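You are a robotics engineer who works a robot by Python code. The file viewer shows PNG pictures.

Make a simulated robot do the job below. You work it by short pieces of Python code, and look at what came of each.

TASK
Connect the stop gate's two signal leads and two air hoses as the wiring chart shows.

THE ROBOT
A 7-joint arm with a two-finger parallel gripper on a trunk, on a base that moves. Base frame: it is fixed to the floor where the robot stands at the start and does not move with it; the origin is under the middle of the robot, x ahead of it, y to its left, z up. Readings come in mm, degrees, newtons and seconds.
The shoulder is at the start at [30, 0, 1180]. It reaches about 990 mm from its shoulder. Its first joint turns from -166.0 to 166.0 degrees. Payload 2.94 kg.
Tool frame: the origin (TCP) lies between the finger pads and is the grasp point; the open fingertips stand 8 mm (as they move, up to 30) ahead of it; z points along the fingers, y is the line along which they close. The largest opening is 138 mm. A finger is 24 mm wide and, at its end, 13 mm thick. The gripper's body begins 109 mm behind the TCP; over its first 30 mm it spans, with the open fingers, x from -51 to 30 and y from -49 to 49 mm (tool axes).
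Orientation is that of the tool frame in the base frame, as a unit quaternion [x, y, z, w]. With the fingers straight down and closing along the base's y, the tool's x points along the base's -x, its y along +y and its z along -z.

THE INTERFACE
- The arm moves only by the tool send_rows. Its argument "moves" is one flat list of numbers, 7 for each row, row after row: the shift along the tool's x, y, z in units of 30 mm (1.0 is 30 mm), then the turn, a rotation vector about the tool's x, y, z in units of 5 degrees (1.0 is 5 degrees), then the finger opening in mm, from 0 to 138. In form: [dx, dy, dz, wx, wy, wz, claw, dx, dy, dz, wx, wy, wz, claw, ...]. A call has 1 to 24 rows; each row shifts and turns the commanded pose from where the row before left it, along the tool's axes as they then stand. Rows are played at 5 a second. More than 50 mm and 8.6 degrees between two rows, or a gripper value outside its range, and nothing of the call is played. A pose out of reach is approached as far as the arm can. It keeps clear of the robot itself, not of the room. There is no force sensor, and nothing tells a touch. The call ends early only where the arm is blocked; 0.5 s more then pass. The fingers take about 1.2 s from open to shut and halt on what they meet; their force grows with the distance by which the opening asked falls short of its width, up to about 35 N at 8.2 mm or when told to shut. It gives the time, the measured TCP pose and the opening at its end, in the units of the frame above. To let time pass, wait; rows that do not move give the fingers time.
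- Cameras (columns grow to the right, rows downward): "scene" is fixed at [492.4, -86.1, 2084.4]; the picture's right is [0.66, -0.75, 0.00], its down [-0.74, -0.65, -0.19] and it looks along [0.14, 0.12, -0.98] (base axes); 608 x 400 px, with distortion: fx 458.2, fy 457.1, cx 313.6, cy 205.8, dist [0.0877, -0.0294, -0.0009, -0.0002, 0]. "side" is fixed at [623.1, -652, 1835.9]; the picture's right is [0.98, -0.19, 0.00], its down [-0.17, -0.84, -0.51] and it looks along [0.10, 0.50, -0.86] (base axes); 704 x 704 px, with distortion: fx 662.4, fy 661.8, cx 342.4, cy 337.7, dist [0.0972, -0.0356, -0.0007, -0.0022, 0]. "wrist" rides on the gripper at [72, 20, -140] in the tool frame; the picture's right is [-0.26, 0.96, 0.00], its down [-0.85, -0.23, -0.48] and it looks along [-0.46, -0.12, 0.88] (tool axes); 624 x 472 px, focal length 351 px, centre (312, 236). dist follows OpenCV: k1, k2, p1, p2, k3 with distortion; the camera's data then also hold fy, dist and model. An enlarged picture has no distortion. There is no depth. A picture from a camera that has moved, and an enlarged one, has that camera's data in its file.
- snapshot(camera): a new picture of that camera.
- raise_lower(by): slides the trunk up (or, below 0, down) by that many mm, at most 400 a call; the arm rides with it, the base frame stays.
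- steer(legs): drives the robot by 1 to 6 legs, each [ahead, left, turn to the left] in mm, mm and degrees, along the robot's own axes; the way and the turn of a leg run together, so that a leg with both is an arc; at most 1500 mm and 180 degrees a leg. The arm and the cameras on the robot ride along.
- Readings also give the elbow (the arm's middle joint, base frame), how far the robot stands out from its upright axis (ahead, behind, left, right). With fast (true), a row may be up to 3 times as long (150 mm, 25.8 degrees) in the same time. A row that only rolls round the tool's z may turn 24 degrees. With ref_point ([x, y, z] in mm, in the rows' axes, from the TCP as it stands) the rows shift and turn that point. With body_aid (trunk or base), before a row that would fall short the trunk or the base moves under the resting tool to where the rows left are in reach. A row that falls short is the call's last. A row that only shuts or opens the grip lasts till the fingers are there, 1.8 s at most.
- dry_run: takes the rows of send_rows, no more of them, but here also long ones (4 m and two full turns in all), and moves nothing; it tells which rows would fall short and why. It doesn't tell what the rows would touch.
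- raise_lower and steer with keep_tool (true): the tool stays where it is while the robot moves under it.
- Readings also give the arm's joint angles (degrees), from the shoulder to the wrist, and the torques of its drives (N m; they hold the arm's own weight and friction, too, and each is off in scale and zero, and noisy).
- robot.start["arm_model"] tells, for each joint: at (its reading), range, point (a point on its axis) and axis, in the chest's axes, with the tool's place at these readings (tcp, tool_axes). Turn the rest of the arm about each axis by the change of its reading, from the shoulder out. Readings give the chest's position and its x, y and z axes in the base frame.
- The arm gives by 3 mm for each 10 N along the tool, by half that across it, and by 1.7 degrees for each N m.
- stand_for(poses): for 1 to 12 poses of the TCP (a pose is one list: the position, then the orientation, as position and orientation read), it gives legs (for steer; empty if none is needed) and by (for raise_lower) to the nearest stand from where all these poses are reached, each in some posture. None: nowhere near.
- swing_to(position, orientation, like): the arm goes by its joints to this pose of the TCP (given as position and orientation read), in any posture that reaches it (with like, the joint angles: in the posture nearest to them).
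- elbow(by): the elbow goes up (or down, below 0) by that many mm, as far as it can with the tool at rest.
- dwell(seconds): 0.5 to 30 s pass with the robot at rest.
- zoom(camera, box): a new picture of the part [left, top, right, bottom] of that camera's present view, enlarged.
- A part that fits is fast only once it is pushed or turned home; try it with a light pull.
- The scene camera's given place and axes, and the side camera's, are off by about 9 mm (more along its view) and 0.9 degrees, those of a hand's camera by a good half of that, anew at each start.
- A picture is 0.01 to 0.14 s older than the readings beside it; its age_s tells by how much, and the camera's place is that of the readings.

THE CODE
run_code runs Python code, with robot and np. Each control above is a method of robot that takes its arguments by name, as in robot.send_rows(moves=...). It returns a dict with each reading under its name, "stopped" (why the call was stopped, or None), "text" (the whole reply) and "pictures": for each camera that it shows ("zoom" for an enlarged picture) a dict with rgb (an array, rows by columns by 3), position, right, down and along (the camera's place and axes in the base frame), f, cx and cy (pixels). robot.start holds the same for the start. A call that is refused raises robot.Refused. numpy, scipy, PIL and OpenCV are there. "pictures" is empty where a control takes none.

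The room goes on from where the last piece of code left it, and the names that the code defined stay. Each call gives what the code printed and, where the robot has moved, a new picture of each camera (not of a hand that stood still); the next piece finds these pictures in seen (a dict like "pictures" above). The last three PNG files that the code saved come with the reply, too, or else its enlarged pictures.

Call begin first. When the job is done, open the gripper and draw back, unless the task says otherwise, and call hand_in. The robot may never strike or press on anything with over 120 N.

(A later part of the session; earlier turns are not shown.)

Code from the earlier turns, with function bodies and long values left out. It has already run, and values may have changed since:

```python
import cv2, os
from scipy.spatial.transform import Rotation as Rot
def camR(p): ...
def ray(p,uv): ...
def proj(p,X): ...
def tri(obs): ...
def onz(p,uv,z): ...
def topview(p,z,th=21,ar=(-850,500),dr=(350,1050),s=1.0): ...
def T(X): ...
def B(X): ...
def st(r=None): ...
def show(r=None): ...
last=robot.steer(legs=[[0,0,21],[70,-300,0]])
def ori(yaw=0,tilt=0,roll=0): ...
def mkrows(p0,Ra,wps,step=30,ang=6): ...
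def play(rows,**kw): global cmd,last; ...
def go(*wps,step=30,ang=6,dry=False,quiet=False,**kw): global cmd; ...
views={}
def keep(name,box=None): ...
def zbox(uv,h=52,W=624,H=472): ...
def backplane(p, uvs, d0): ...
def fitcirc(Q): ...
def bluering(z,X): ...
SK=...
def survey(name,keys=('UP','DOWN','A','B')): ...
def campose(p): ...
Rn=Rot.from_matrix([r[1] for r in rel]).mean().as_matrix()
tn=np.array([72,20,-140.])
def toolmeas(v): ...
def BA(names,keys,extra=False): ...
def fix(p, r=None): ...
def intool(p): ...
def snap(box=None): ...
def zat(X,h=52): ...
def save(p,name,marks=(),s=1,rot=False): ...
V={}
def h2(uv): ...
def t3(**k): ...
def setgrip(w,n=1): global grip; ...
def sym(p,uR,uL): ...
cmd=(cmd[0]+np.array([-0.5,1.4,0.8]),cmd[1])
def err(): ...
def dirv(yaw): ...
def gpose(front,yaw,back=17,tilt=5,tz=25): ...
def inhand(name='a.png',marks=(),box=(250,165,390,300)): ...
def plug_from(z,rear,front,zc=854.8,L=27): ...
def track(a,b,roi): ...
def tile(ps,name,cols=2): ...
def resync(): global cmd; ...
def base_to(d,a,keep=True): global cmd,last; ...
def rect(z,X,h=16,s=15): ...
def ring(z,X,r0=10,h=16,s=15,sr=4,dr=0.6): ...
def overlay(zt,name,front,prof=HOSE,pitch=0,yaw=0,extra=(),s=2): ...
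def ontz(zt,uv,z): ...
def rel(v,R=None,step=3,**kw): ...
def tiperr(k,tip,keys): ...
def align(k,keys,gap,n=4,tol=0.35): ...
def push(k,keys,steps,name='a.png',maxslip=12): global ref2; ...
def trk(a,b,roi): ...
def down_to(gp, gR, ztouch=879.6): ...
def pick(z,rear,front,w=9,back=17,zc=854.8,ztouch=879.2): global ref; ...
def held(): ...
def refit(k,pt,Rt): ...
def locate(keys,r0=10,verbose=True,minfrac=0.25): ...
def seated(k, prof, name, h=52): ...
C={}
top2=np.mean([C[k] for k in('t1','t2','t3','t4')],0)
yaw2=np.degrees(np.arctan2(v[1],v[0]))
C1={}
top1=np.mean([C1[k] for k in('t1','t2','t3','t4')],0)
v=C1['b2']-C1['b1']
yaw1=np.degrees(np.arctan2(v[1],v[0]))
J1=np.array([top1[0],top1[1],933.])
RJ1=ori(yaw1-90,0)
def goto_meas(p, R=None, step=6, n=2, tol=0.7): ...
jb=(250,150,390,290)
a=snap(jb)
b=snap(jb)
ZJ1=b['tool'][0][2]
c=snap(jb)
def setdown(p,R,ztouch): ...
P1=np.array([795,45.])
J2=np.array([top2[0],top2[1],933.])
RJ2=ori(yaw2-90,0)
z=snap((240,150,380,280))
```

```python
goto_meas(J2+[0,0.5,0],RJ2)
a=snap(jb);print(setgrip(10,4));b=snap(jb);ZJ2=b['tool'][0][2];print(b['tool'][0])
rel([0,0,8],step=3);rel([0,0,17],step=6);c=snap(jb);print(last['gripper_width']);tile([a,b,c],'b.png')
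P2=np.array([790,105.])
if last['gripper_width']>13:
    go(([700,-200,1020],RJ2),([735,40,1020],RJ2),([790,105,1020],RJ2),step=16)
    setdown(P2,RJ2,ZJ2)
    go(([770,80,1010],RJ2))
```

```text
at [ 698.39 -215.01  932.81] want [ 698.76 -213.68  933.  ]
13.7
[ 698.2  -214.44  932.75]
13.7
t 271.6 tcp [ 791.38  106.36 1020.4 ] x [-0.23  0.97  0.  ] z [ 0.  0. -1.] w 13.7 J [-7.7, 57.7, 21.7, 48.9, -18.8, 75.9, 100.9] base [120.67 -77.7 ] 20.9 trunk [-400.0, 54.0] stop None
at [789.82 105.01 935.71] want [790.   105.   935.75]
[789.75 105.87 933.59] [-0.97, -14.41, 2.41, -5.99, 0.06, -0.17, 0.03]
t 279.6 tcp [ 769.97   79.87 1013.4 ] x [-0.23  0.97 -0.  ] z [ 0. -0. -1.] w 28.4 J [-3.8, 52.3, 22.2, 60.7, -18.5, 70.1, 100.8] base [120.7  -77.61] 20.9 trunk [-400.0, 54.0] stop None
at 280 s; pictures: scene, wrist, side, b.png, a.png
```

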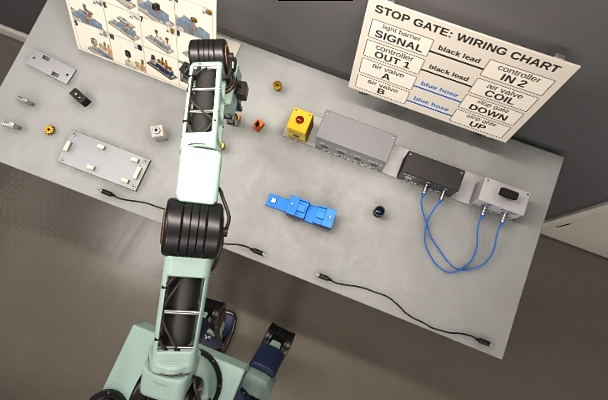

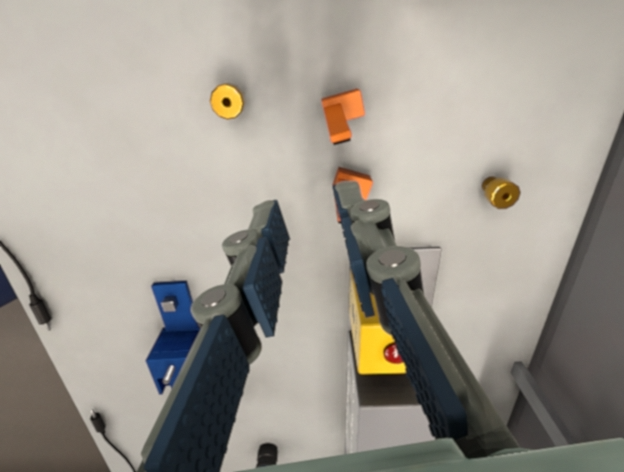

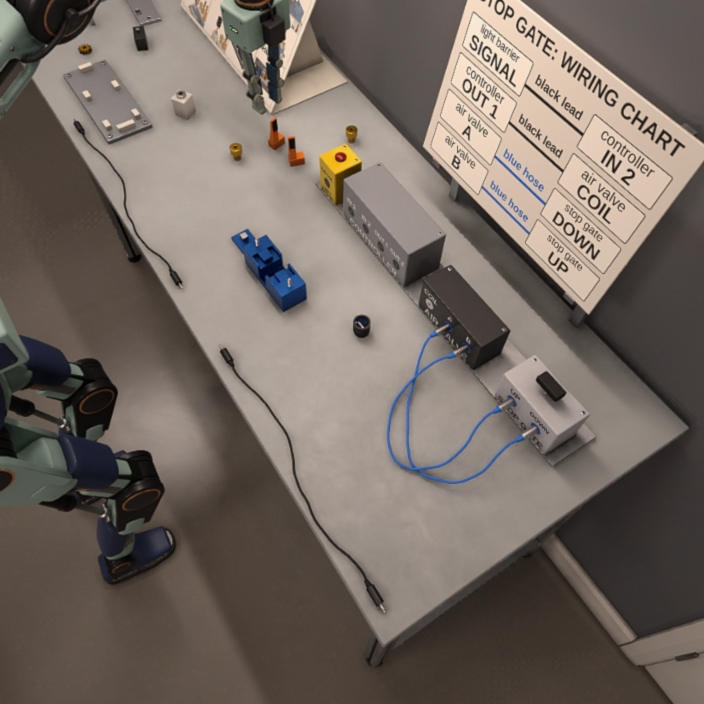

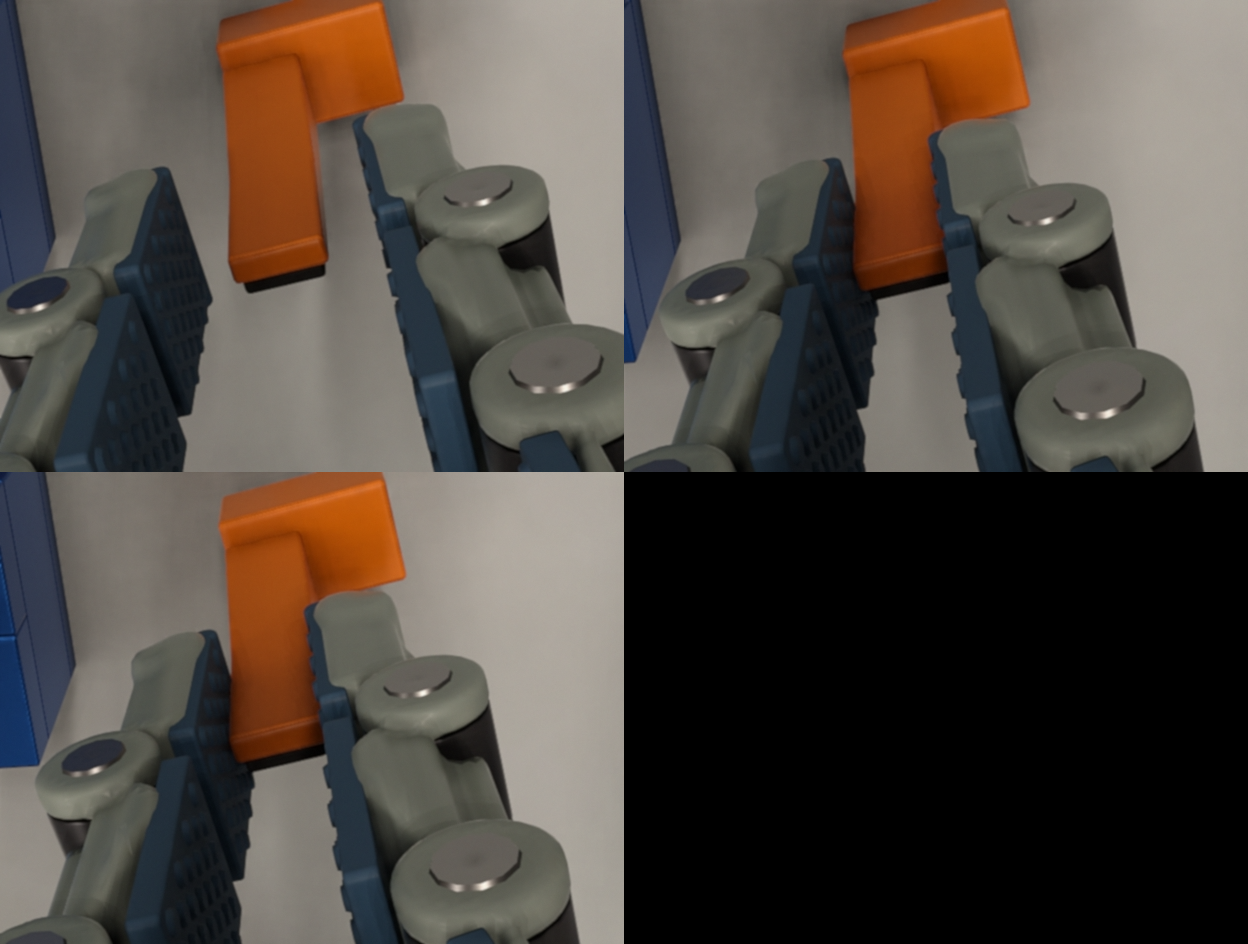

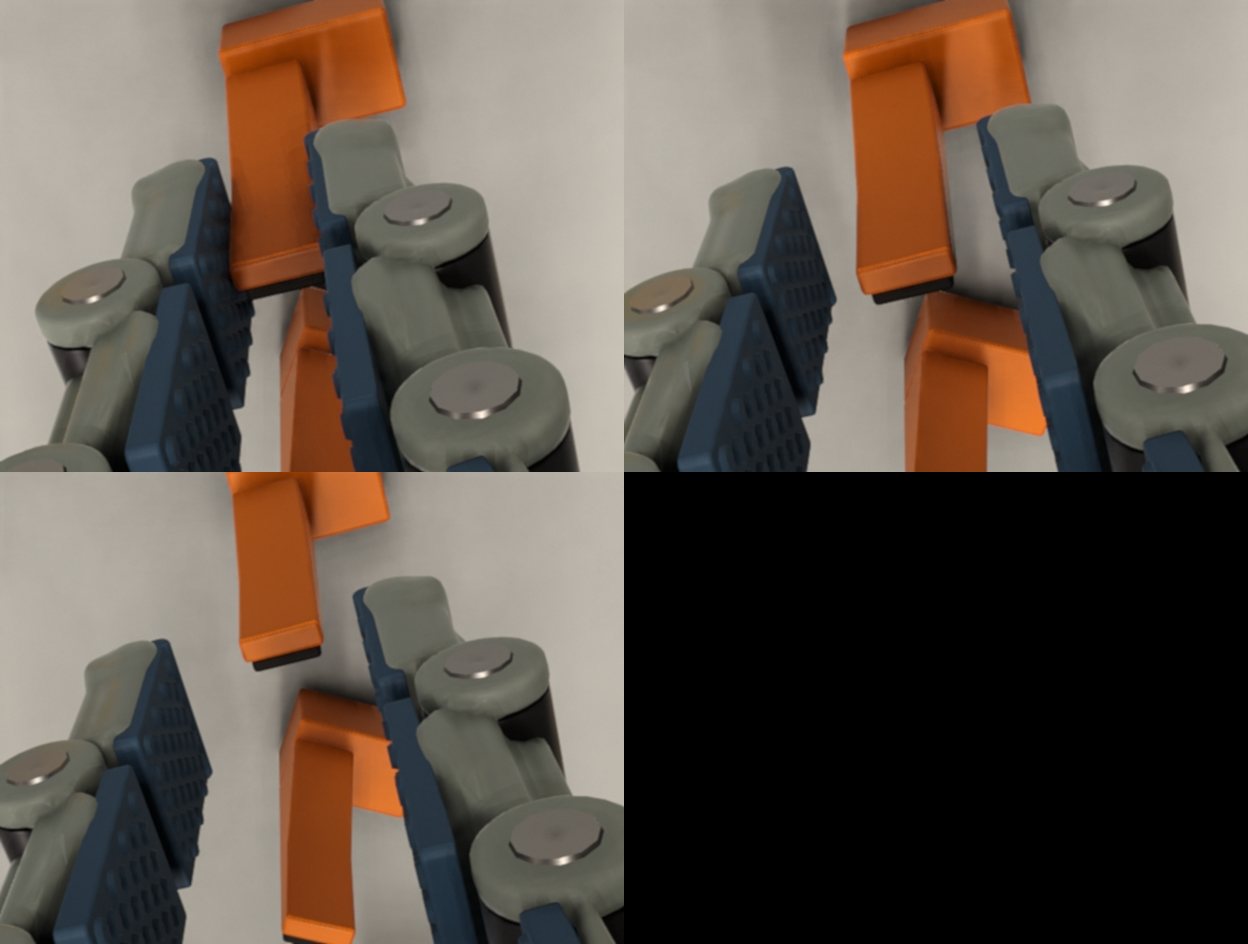

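```python
setgrip(138)
SIG=['SIGNAL','IN1','IN2','OUT1','OUT2','COIL','A']
def survey2(name,keys):
    p=keep(name);q=fix(p);o={}
    for k in keys:
        uv=proj(q,SK[k])[0]
        if not(20<uv[0]<604 and 20<uv[1]<425): continue
        z=snap(zbox(uv));X,r,e,f_=ring(z,SK[k],sr=4,dr=0.4)
        print('  ',k,X-SK[k],round(r,2),round(e,3),round(f_,2))
        if e<0.085 and f_>0.62 and abs(r-10)<0.5:
            u=proj(z,X)[0];o[k]=np.array([(u[0]-z['cx'])/z['f'],(u[1]-z['cy'])/z['f']])
    views[name]['obs']=o
for i,(pp,R) in enumerate([([720,-120,1000],ori(0,10)),([735,-150,965],ori(0,25)),([720,-160,990],ori(40,15)),([735,-190,1000],ori(-35,15)),([735,-300,965],ori(0,25)),([725,-330,990],ori(30,15)),([720,-330,1000],ori(-25,15))]):
    if not go((pp,R)): break
    survey2('d%d'%i,SIG)
names2=[n for n in views if views[n].get('obs')]
keysall=['UP','DOWN','B']+SIG
he2,P2_,D2=BA(names2,keysall)
```

```text
t 283.8 tcp [ 720.46 -119.42 1000.8 ] x [-0.98 -0.01 -0.17] z [ 0.17  0.   -0.98] w 137.7 J [32.2, 39.9, 39.5, 95.0, -33.7, 46.5, 19.8] base [120.67 -77.7 ] 21.0 trunk [-400.0, 54.0] stop None
   SIGNAL [0.   0.52 0.7 ] 10.12 0.09 1.0
   IN1 [0.   0.55 0.92] 10.03 0.038 0.96
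   IN2 [0.   0.78 0.85] 10.03 0.065 0.98
   OUT1 [0.   0.59 0.71] 9.98 0.041 0.88
   OUT2 [ 0.   -3.87  3.84] 10.26 0.135 0.16
   COIL [ 0.   -1.13 -0.17] 10.35 0.068 1.0
t 284.9 tcp [ 734.57 -151.3   966.6 ] x [-0.91  0.   -0.42] z [ 0.42 -0.   -0.91] w 137.7 J [32.3, 37.2, 30.7, 107.2, -43.4, 19.5, 27.8] base [120.67 -77.7 ] 20.9 trunk [-400.0, 54.0] stop None
   SIGNAL [ 0.   -0.18 -0.2 ] 10.2 0.05 0.93
   IN1 [ 0.   -0.78 -0.51] 10.11 0.025 0.95
   IN2 [ 0.   -0.81 -0.54] 10.11 0.051 0.99
   OUT1 [ 0.   -1.24 -0.63] 10.06 0.029 0.93
   OUT2 [ 0.    1.52 -4.19] 10.3 0.051 0.23
   COIL [ 0.   -3.39 -1.01] 10.35 0.045 0.98
t 286.7 tcp [ 720.04 -158.46  991.2 ] x [-0.74 -0.62 -0.26] z [ 0.2   0.17 -0.97] w 137.7 J [51.0, 50.4, 57.0, 93.9, -40.0, 48.6, -24.3] base [120.67 -77.7 ] 20.9 trunk [-400.0, 54.0] stop None
   SIGNAL [0.   1.47 0.19] 10.14 0.058 1.0
   IN1 [0.   0.38 0.2 ] 10.06 0.027 0.92
   IN2 [0.   0.44 0.1 ] 10.08 0.057 0.99
   OUT1 [ 0.    0.15 -0.08] 10.03 0.033 0.98
   OUT2 [ 0.    0.02 -0.49] 10.1 0.034 0.95
t 289.8 tcp [ 737.08 -189.96 1001.8 ] x [-0.8   0.55 -0.25] z [ 0.21 -0.15 -0.97] w 137.7 J [28.1, 38.5, 29.2, 92.9, -36.5, 44.6, 53.0] base [120.67 -77.7 ] 20.9 trunk [-400.0, 54.0] stop None
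   SIGNAL [ 0.    0.53 -0.48] 10.2 0.072 1.0
   IN1 [0.   0.42 0.14] 10.04 0.043 0.99
   IN2 [0.   0.71 0.19] 10.03 0.075 1.0
   OUT1 [0.   0.58 0.09] 9.98 0.05 0.97
   OUT2 [ 0.   -0.42 -0.68] 10.05 0.06 0.98
   COIL [ 0.   -0.95 -0.82] 10.39 0.091 0.99
   A [ 0.   -1.17 -0.88] 10.2 0.078 0.64
t 291.7 tcp [ 736.59 -301.18  967.6 ] x [-0.91 -0.   -0.42] z [ 0.42  0.   -0.91] w 137.7 J [55.2, 46.4, 42.6, 97.4, -41.5, 26.8, 5.3] base [120.67 -77.7 ] 21.0 trunk [-400.0, 54.0] stop None
   IN1 [0.   0.05 1.15] 10.08 0.027 0.95
   IN2 [ 0.   -0.14  1.  ] 9.97 0.025 0.38
   OUT1 [ 0.   -0.32  0.8 ] 10.03 0.025 0.98
   OUT2 [ 0.   -0.03  0.8 ] 10.08 0.022 0.88
   COIL [ 0.   -1.68  0.07] 10.31 0.033 0.97
   A [ 0.    3.07 -2.98] 8.61 0.075 0.2
t 293.4 tcp [ 726.8 -330.3  992.9] x [-0.84 -0.48 -0.26] z [ 0.22  0.13 -0.97] w 137.7 J [60.6, 57.4, 56.3, 78.8, -39.6, 56.6, -34.1] base [120.67 -77.7 ] 20.9 trunk [-400.0, 54.0] stop None
   SIGNAL [ 0.   -2.1   3.98] 9.49 0.17 0.22
   IN1 [0.   0.69 1.08] 10.03 0.033 0.89
   IN2 [0.   0.63 1.05] 10.06 0.056 0.99
   OUT1 [0.   0.26 0.91] 10.0 0.029 0.93
   OUT2 [0.   1.2  0.56] 10.06 0.03 0.92
   COIL [ 0.   -0.69  0.09] 10.3 0.025 0.98
   A [ 0.   -0.85  0.02] 10.19 0.026 0.75
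t 295.9 tcp [ 720.87 -331.24 1001.4 ] x [-0.87  0.41 -0.26] z [ 0.24 -0.11 -0.96] w 137.7 J [49.0, 43.8, 38.3, 88.4, -38.4, 44.7, 27.7] base [120.67 -77.7 ] 20.9 trunk [-400.0, 54.0] stop None
   IN2 [0.   1.22 0.36] 10.08 0.065 1.0
   OUT1 [0.   0.94 0.37] 10.01 0.032 0.89
   OUT2 [0.   1.2  0.05] 10.05 0.032 0.85
   COIL [ 0.  -0.2 -0. ] 10.33 0.032 0.98
   A [ 0.   -0.35  0.08] 10.22 0.028 0.68
chi2 25.551129161893886 dof 98
he [ 2.32 -0.57  1.89  0.01  0.5  -0.2 ] [0.58 0.65 0.82 0.1  0.11 0.07]
{'UP': array([ 807.99, -603.84,  894.27]), 'DOWN': array([ 808.1 , -657.77,  894.3 ]), 'B': array([ 807.63, -490.81,  894.32]), 'SIGNAL': array([806.85, -65.35, 893.95]), 'IN1': array([ 807.  , -148.66,  894.02]), 'IN2': array([ 807.07, -196.69,  894.08]), 'OUT1': array([ 807.11, -244.82,  894.17]), 'OUT2': array([ 807.2 , -292.85,  894.22]), 'COIL': array([ 807.25, -390.76,  894.43]), 'A': array([ 807.45, -442.85,  894.39])} [0.43 0.42 0.86]
[[-0.71  0.12 -0.27  0.02  0.05 -0.01]
 [ 0.3   0.6   0.75  0.05 -0.08  0.06]
 [-0.11 -0.19 -0.09 -0.03  0.01  0.  ]
 [-0.28  0.26 -0.67  0.02  0.06  0.02]
 [-0.06 -0.22  0.5  -0.06 -0.03 -0.01]
 [ 0.22 -0.7  -0.38  0.    0.02 -0.06]
 [ 0.56  0.04 -0.02  0.04 -0.04 -0.03]
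 [ 0.23  0.03  0.42  0.02 -0.05 -0.  ]
 [-0.12 -0.14 -0.14 -0.01  0.02 -0.  ]
 [-0.18 -0.55 -0.29 -0.02  0.03  0.02]
 [ 0.63  0.67  0.22  0.07 -0.04  0.  ]
 [ 0.01 -0.28  0.1  -0.06 -0.01  0.  ]
 [-0.22  0.03  0.49 -0.05 -0.01  0.01]
 [ 0.01  0.71 -0.45 -0.02  0.02  0.04]
 [-0.16 -0.08 -0.23 -0.01  0.02  0.  ]
 [-0.11 -0.3   0.05  0.05  0.   -0.05]]
at 296 s; pictures: scene, wrist, side, 863_zoom.png, 864_zoom.png, 865_zoom.png
```

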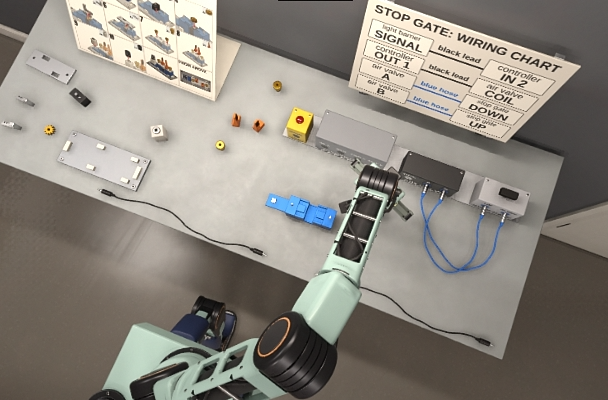

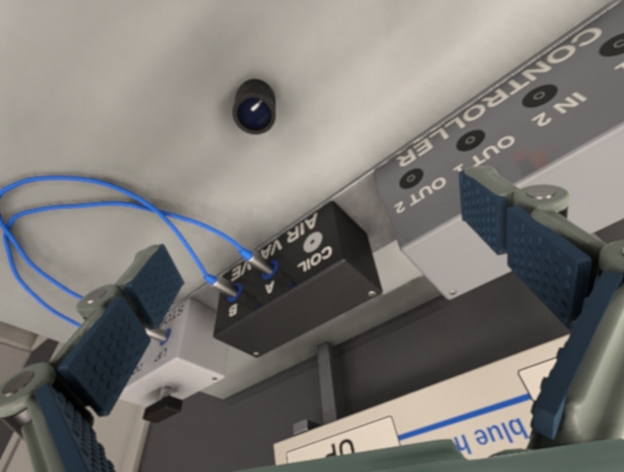

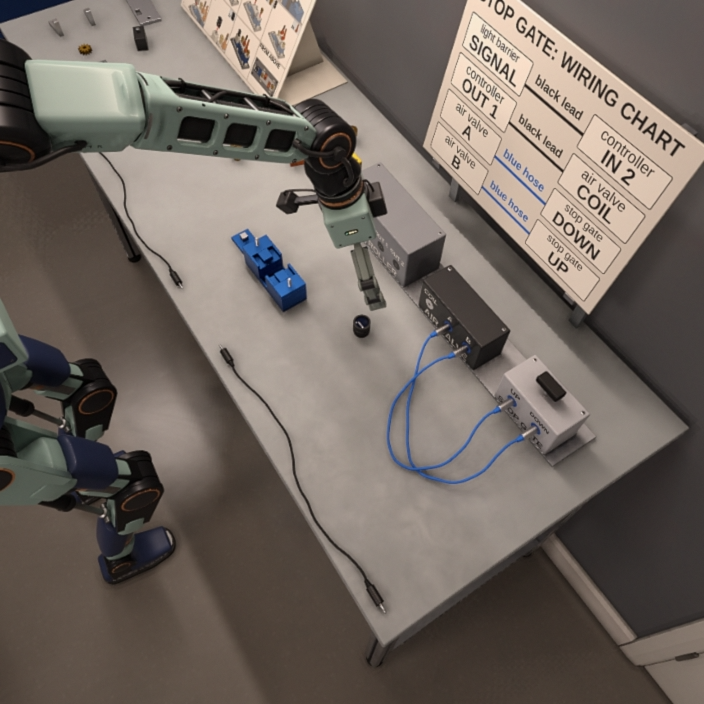

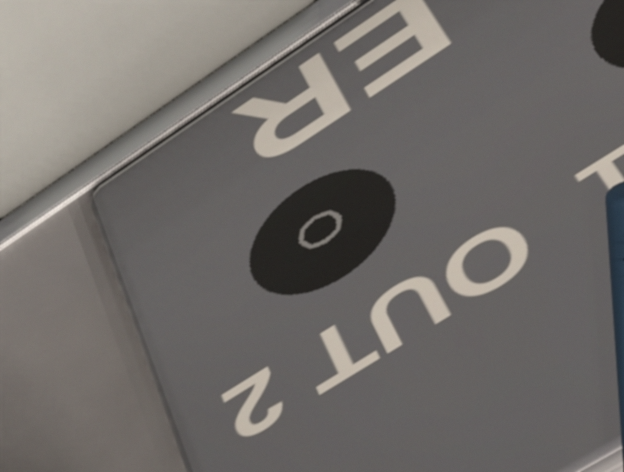

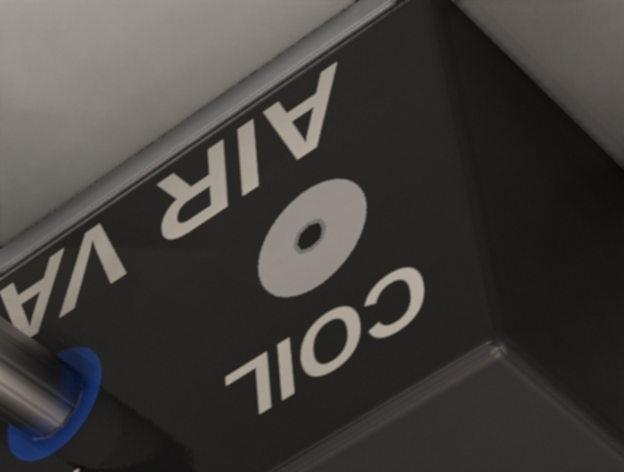

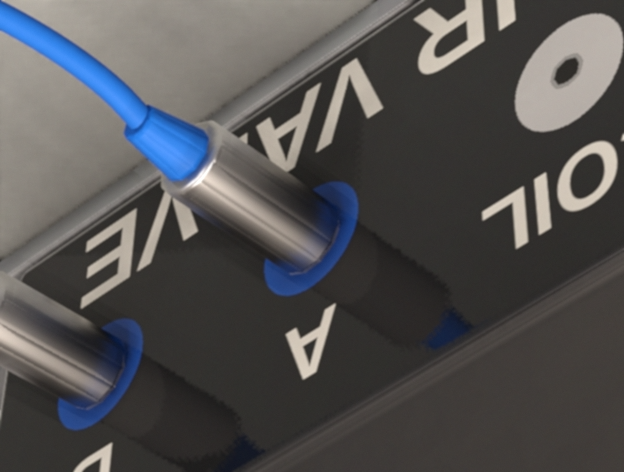

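```python
SK.update(dict(zip(keysall,P2_)));he=he2
Rh=Rn@Rot.from_rotvec(he[3:],degrees=True).as_matrix();th=tn+he[:3]
setgrip(34)
go(([600,-280,1000],ori(20,0)))
base_to(120,-380)
go(([490,-265,950],ori(20,0)))
V['k1']=zat([470,-262,855],60);save(V['k1'],'a.png',s=2)
go(([470,-270,905],ori(90,0)))
V['q']=snap((240,140,390,280));save(V['q'],'b.png',s=2)
```

```text
t 299.1 tcp [ 598.87 -279.91 1002.8 ] x [-0.94 -0.35  0.  ] z [ 0.  0. -1.] w 34.6 J [62.4, 40.3, 52.9, 102.1, -37.9, 57.2, -14.6] base [120.67 -77.7 ] 20.9 trunk [-400.0, 54.0] stop None
t 305.7 tcp [ 601.06 -276.14 1002.6 ] x [-0.94 -0.35  0.  ] z [ 0.  0. -1.] w 34.6 J [28.8, 36.7, 54.6, 108.4, -36.7, 54.4, 22.9] base [ 121.76 -381.8 ] 21.0 trunk [-399.0, 55.0] stop None
t 307.2 tcp [ 487.44 -265.2   950.  ] x [-0.94 -0.35 -0.  ] z [ 0. -0. -1.] w 34.6 J [27.4, 29.3, 53.2, 130.6, -39.8, 37.7, 35.2] base [ 121.76 -381.8 ] 21.0 trunk [-399.0, 55.0] stop None
t 310.0 tcp [ 468.8  -269.93  905.5 ] x [-0. -1. -0.] z [-0.  0. -1.] w 34.6 J [32.0, 41.3, 58.7, 134.5, -62.0, 39.5, -15.1] base [ 121.86 -381.83] 21.0 trunk [-399.0, 55.0] stop None
at 310 s; pictures: scene, wrist, side, a.png, b.png
```

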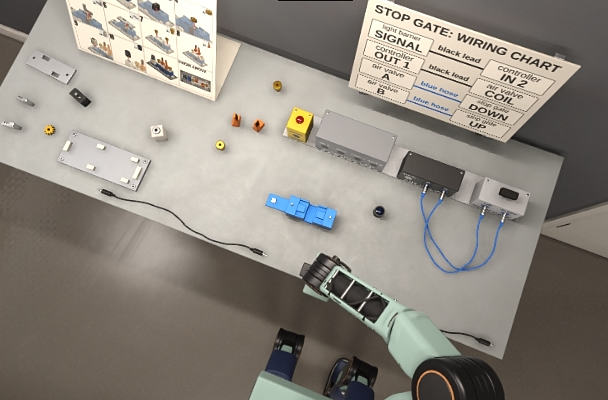

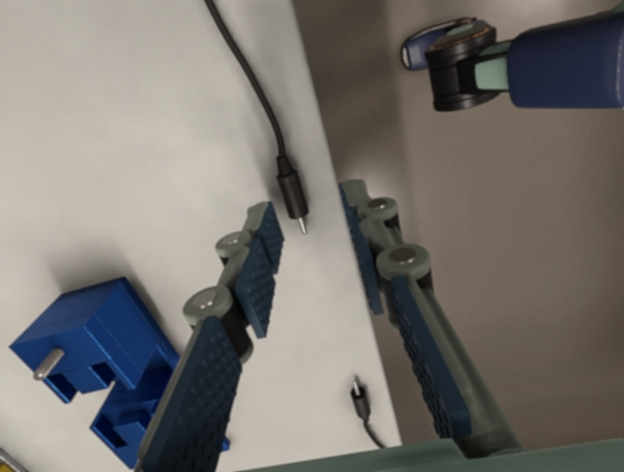

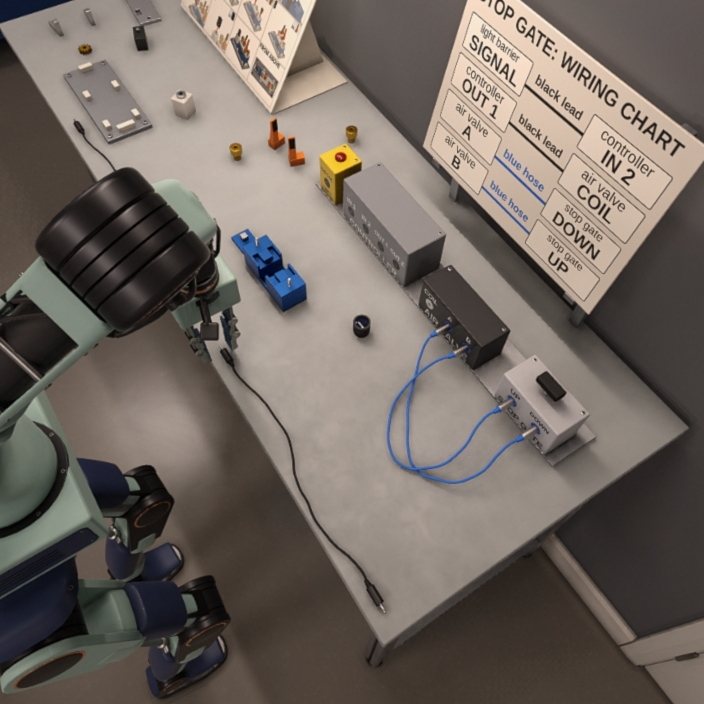

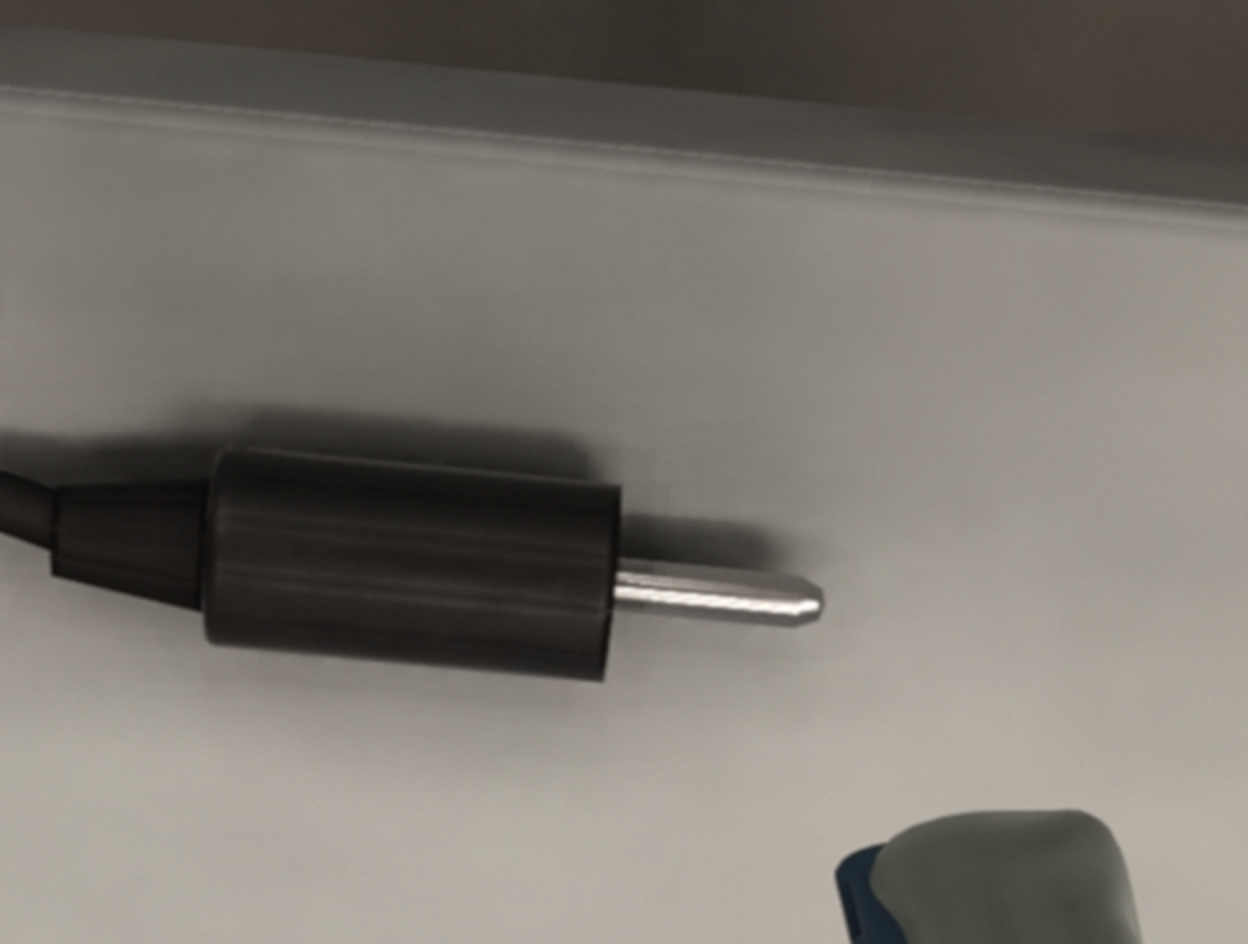

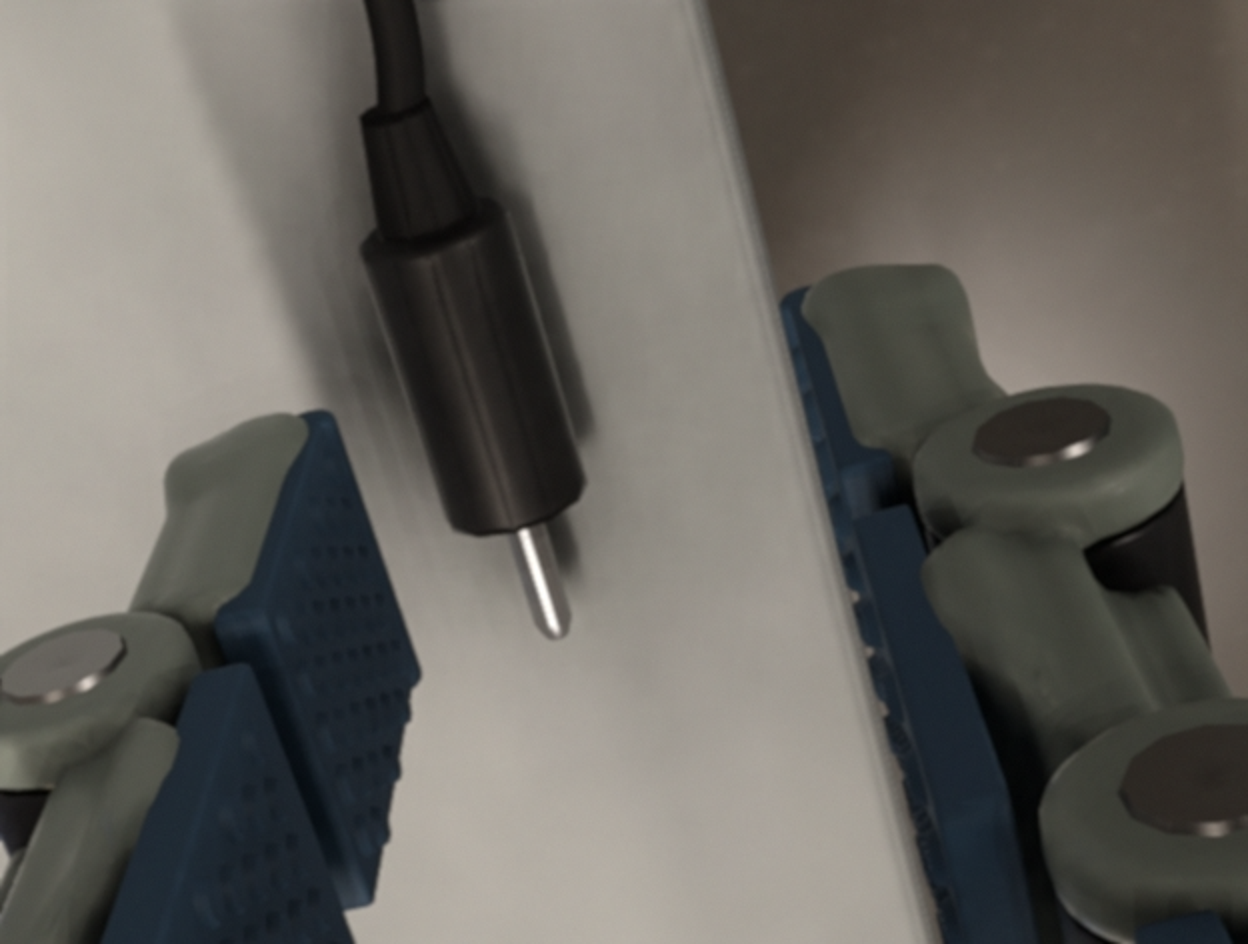

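```python
for a,b in [((824,605),(557,633)),((614,584),(516,500)),((207,545),(429,229)),((52,530),(395,110))]: print(t3(k1=a,q=b))
print(np.array([onz(V['k1'],h2(u),855.3) for u in [(824,605),(614,584),(207,545),(52,530),(621,486),(604,682),(792,573),(788,627)]]))
LEAD=[(-36,3.0),(-26,4.5),(-25.3,6.5),(0,6.5),(12,1.75),(14,0.7)]
def trk(a,b,roi):
    x0,y0,x1,y1=roi
    def g(p):
        im=np.log(p['rgb'].astype(np.float32).mean(2)+10);im=cv2.GaussianBlur(im,(0,0),1.2)
        return np.hypot(cv2.Sobel(im,cv2.CV_32F,1,0),cv2.Sobel(im,cv2.CV_32F,0,1))
    A=g(a)[y0:y1,x0:x1];r=cv2.matchTemplate(g(b),A,cv2.TM_CCOEFF_NORMED)
    y,x=np.unravel_index(r.argmax(),r.shape);return np.array([x-x0,y-y0])
fr,yw=plug_from(V['q'],(429,229),(516,500),855.3)
gp,gR=gpose(fr,yw,tilt=0)
setgrip(26);go((gp+[0,0,22],gR))
V['q']=snap((250,150,380,270));save(V['q'],'a.png',s=2)
```

```text
(array([ 478.39, -247.79,  853.  ]), [0.48, 0.48])
(array([ 478.28, -261.66,  853.14]), [0.5, 0.5])
(array([ 477.94, -288.07,  854.9 ]), [0.73, 0.73])
(array([ 477.89, -298.13,  854.45]), [0.58, 0.58])
[[ 477.27 -248.19  855.3 ]
 [ 477.18 -261.92  855.3 ]
 [ 477.11 -288.27  855.3 ]
 [ 477.08 -298.23  855.3 ]
 [ 470.81 -262.13  855.3 ]
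 [ 483.73 -261.9   855.3 ]
 [ 475.37 -250.53  855.3 ]
 [ 478.94 -250.34  855.3 ]]
rear [ 478.58 -287.9   855.3 ] front [ 478.43 -262.39  855.3 ] len 25.5 yaw 90.3
t 311.3 tcp [ 479.38 -280.31  904.6 ] x [ 0.01 -1.   -0.  ] z [-0.  0. -1.] w 24.9 J [33.5, 42.0, 58.3, 133.4, -62.0, 39.9, -18.1] base [ 121.86 -381.83] 21.0 trunk [-399.0, 55.0] stop None
at 311 s; pictures: scene, wrist, side, a.png
```

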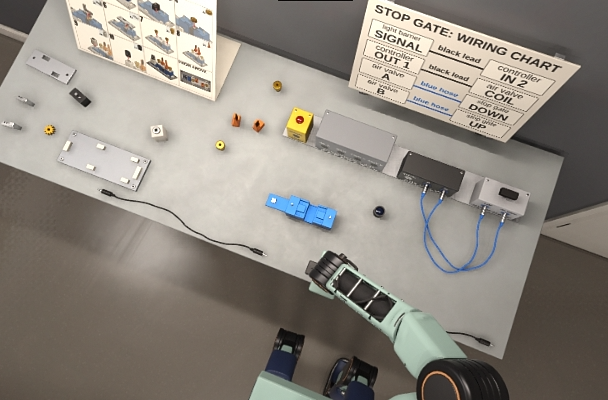

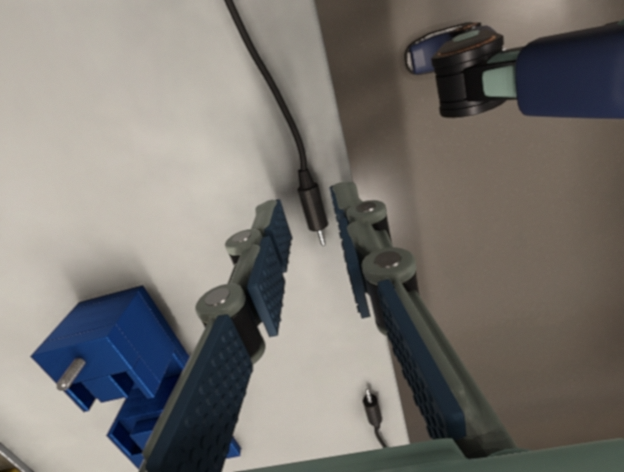

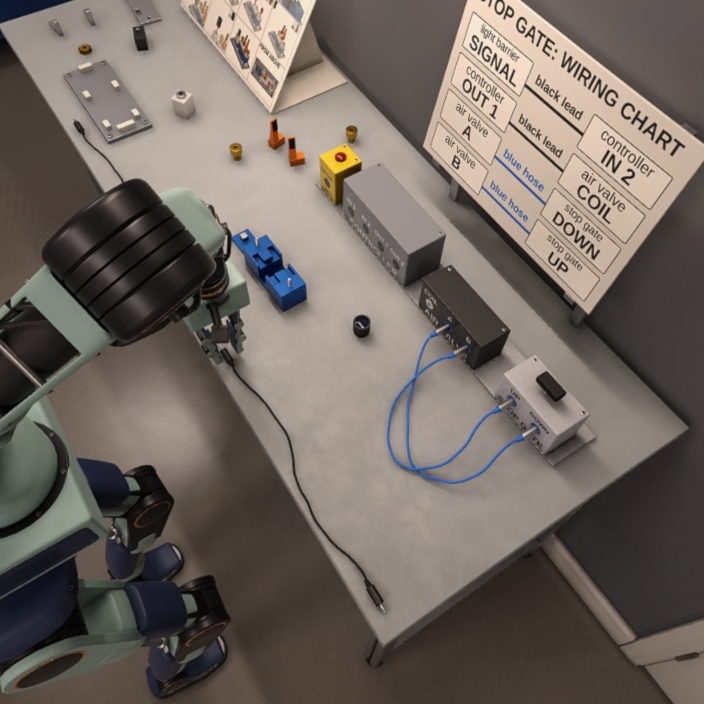

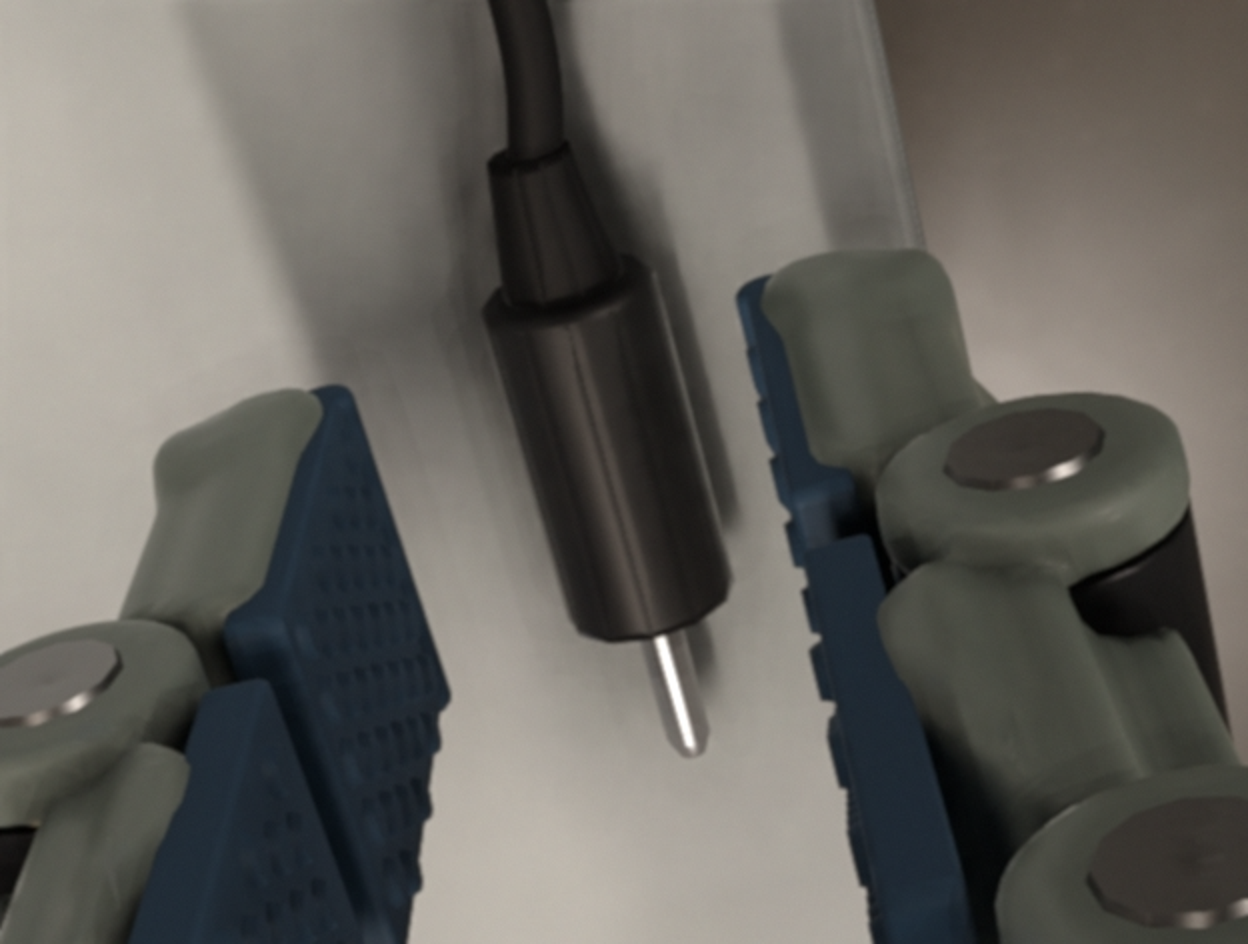

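```python
def down_to(gp,gR,ztouch=879.2):
    go((gp+[0,0,14],gR),(gp+[0,0,4],gR),step=7,quiet=True)
    for i in range(3):
        zc=snap()['tool'][0][2];print('z',round(zc,1),'cmd',cmd[0][2].round(1),last['joint torques'][1])
        if zc<ztouch+0.5: break
        rel([0,0,max(ztouch-zc,-6)*(1 if i==0 else 0.7)],step=2)
pick(V['q'],(567,290),(651,598),zc=855.3)
V['h']=intool(snap((262,175,367,285)));overlay(V['h'],'b.png',[-17.0,0,24.0],prof=LEAD)
```

```text
rear [ 478.59 -287.79  855.3 ] front [ 478.72 -262.36  855.3 ] len 25.4 yaw 89.7
z 884.0 cmd 883.8 -7.51
z 880.0 cmd 879.0 -7.97
z 879.1 cmd 878.4 -8.07
12.7
tool [ 478.63 -279.48  879.12]
w 12.7 slip [0 0]
at 317 s; pictures: scene, wrist, side, a.png, b.png
```

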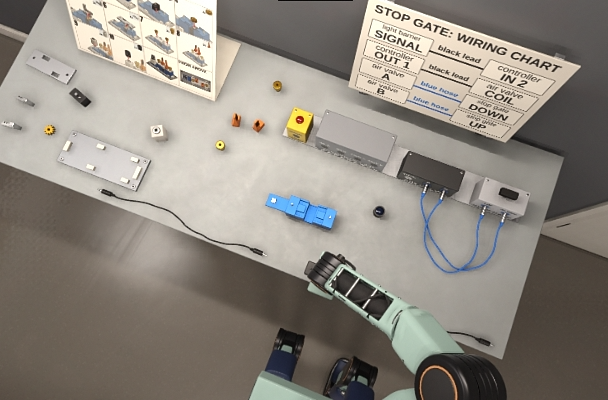

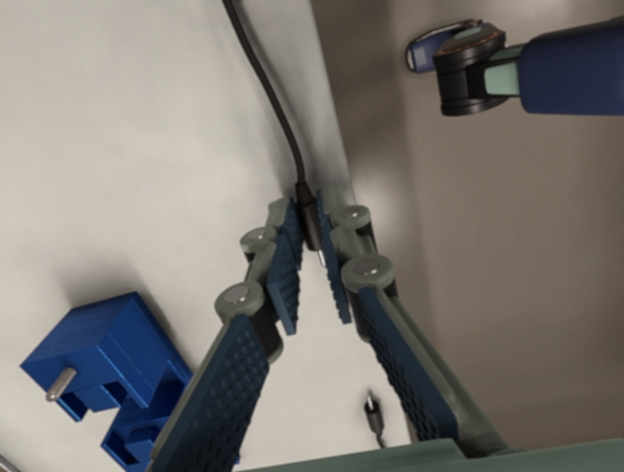

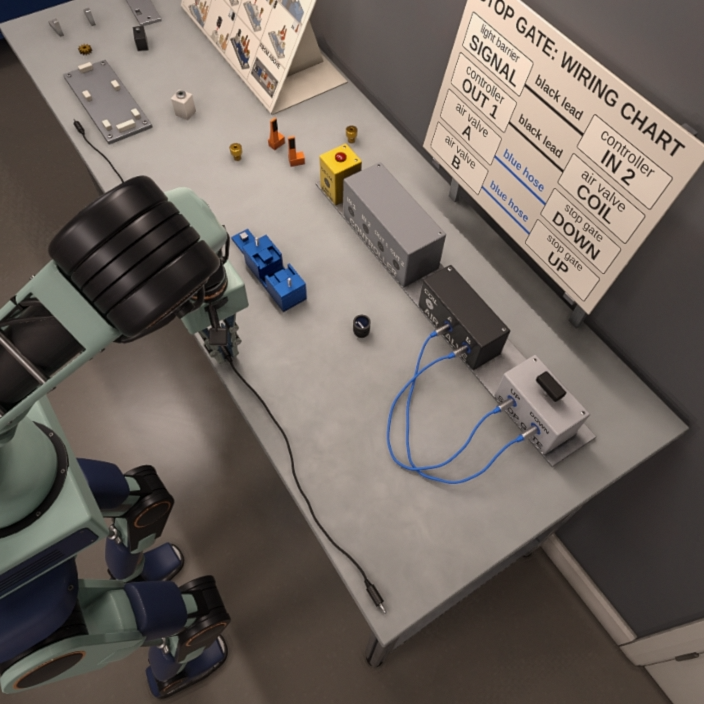

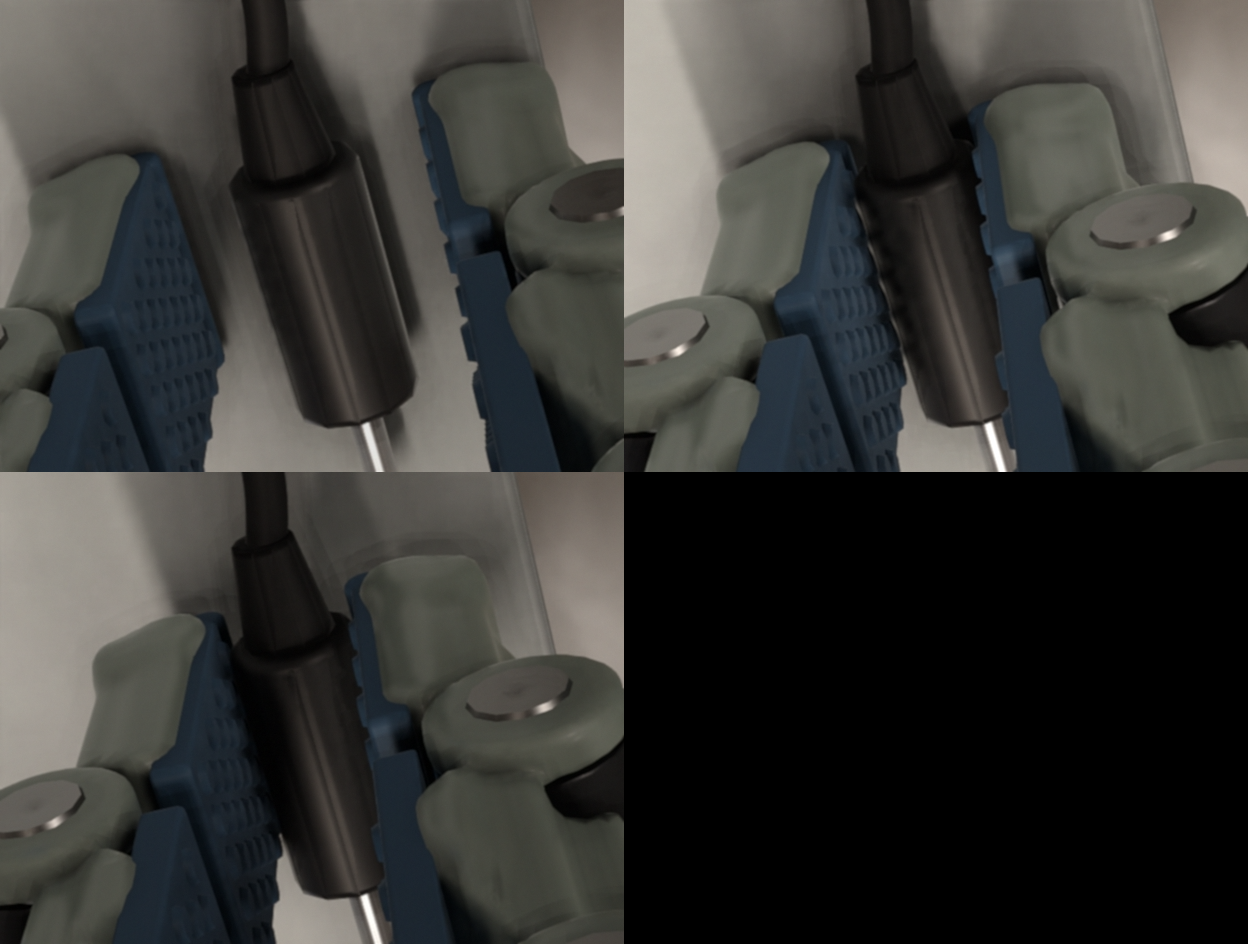

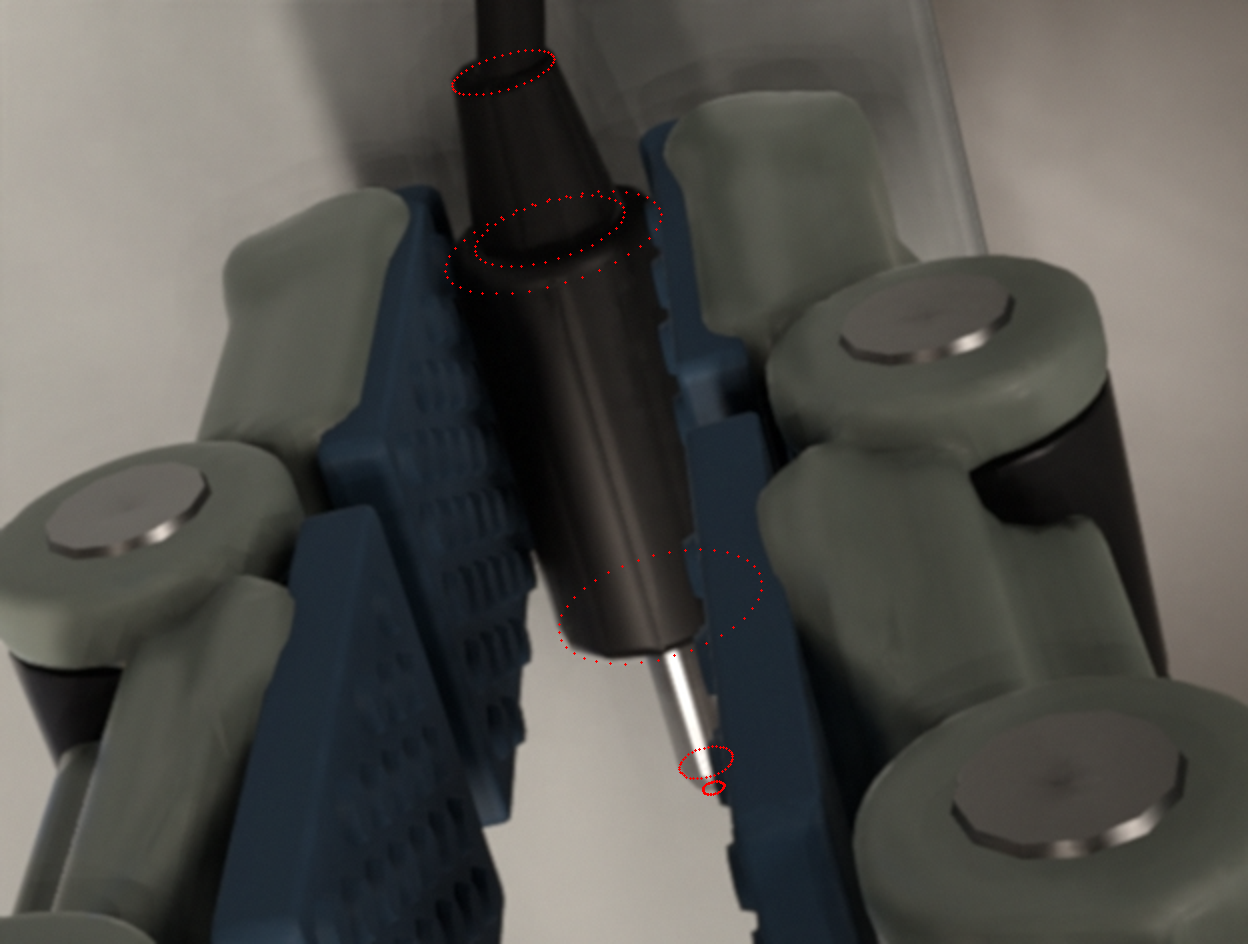

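```python
go(([540,-275,935],ori(82,0)),([620,-285,950],ori(55,0)),step=12,ang=5);held()
s1=robot.snapshot(camera='scene')
go(([685,-268,950],ori(22,0)),step=12,ang=5);held()
```

```text
t 319.9 tcp [ 620.96 -285.71  950.7 ] x [-0.57 -0.82  0.  ] z [-0. -0. -1.] w 12.7 J [28.7, 46.3, 54.4, 106.1, -46.9, 53.5, -6.8] base [ 121.86 -381.83] 21.0 trunk [-399.0, 55.0] stop None
w 12.7 boot shift px [0 1]
t 321.7 tcp [ 685.01 -268.95  950.  ] x [-0.93 -0.37 -0.  ] z [ 0.  0. -1.] w 12.7 J [18.7, 50.1, 46.0, 91.1, -41.3, 56.8, 18.7] base [ 121.86 -381.83] 21.0 trunk [-399.0, 55.0] stop None
w 12.7 boot shift px [-1  0]
at 322 s; pictures: scene, wrist, side, 896_zoom.png, 899_zoom.png
```

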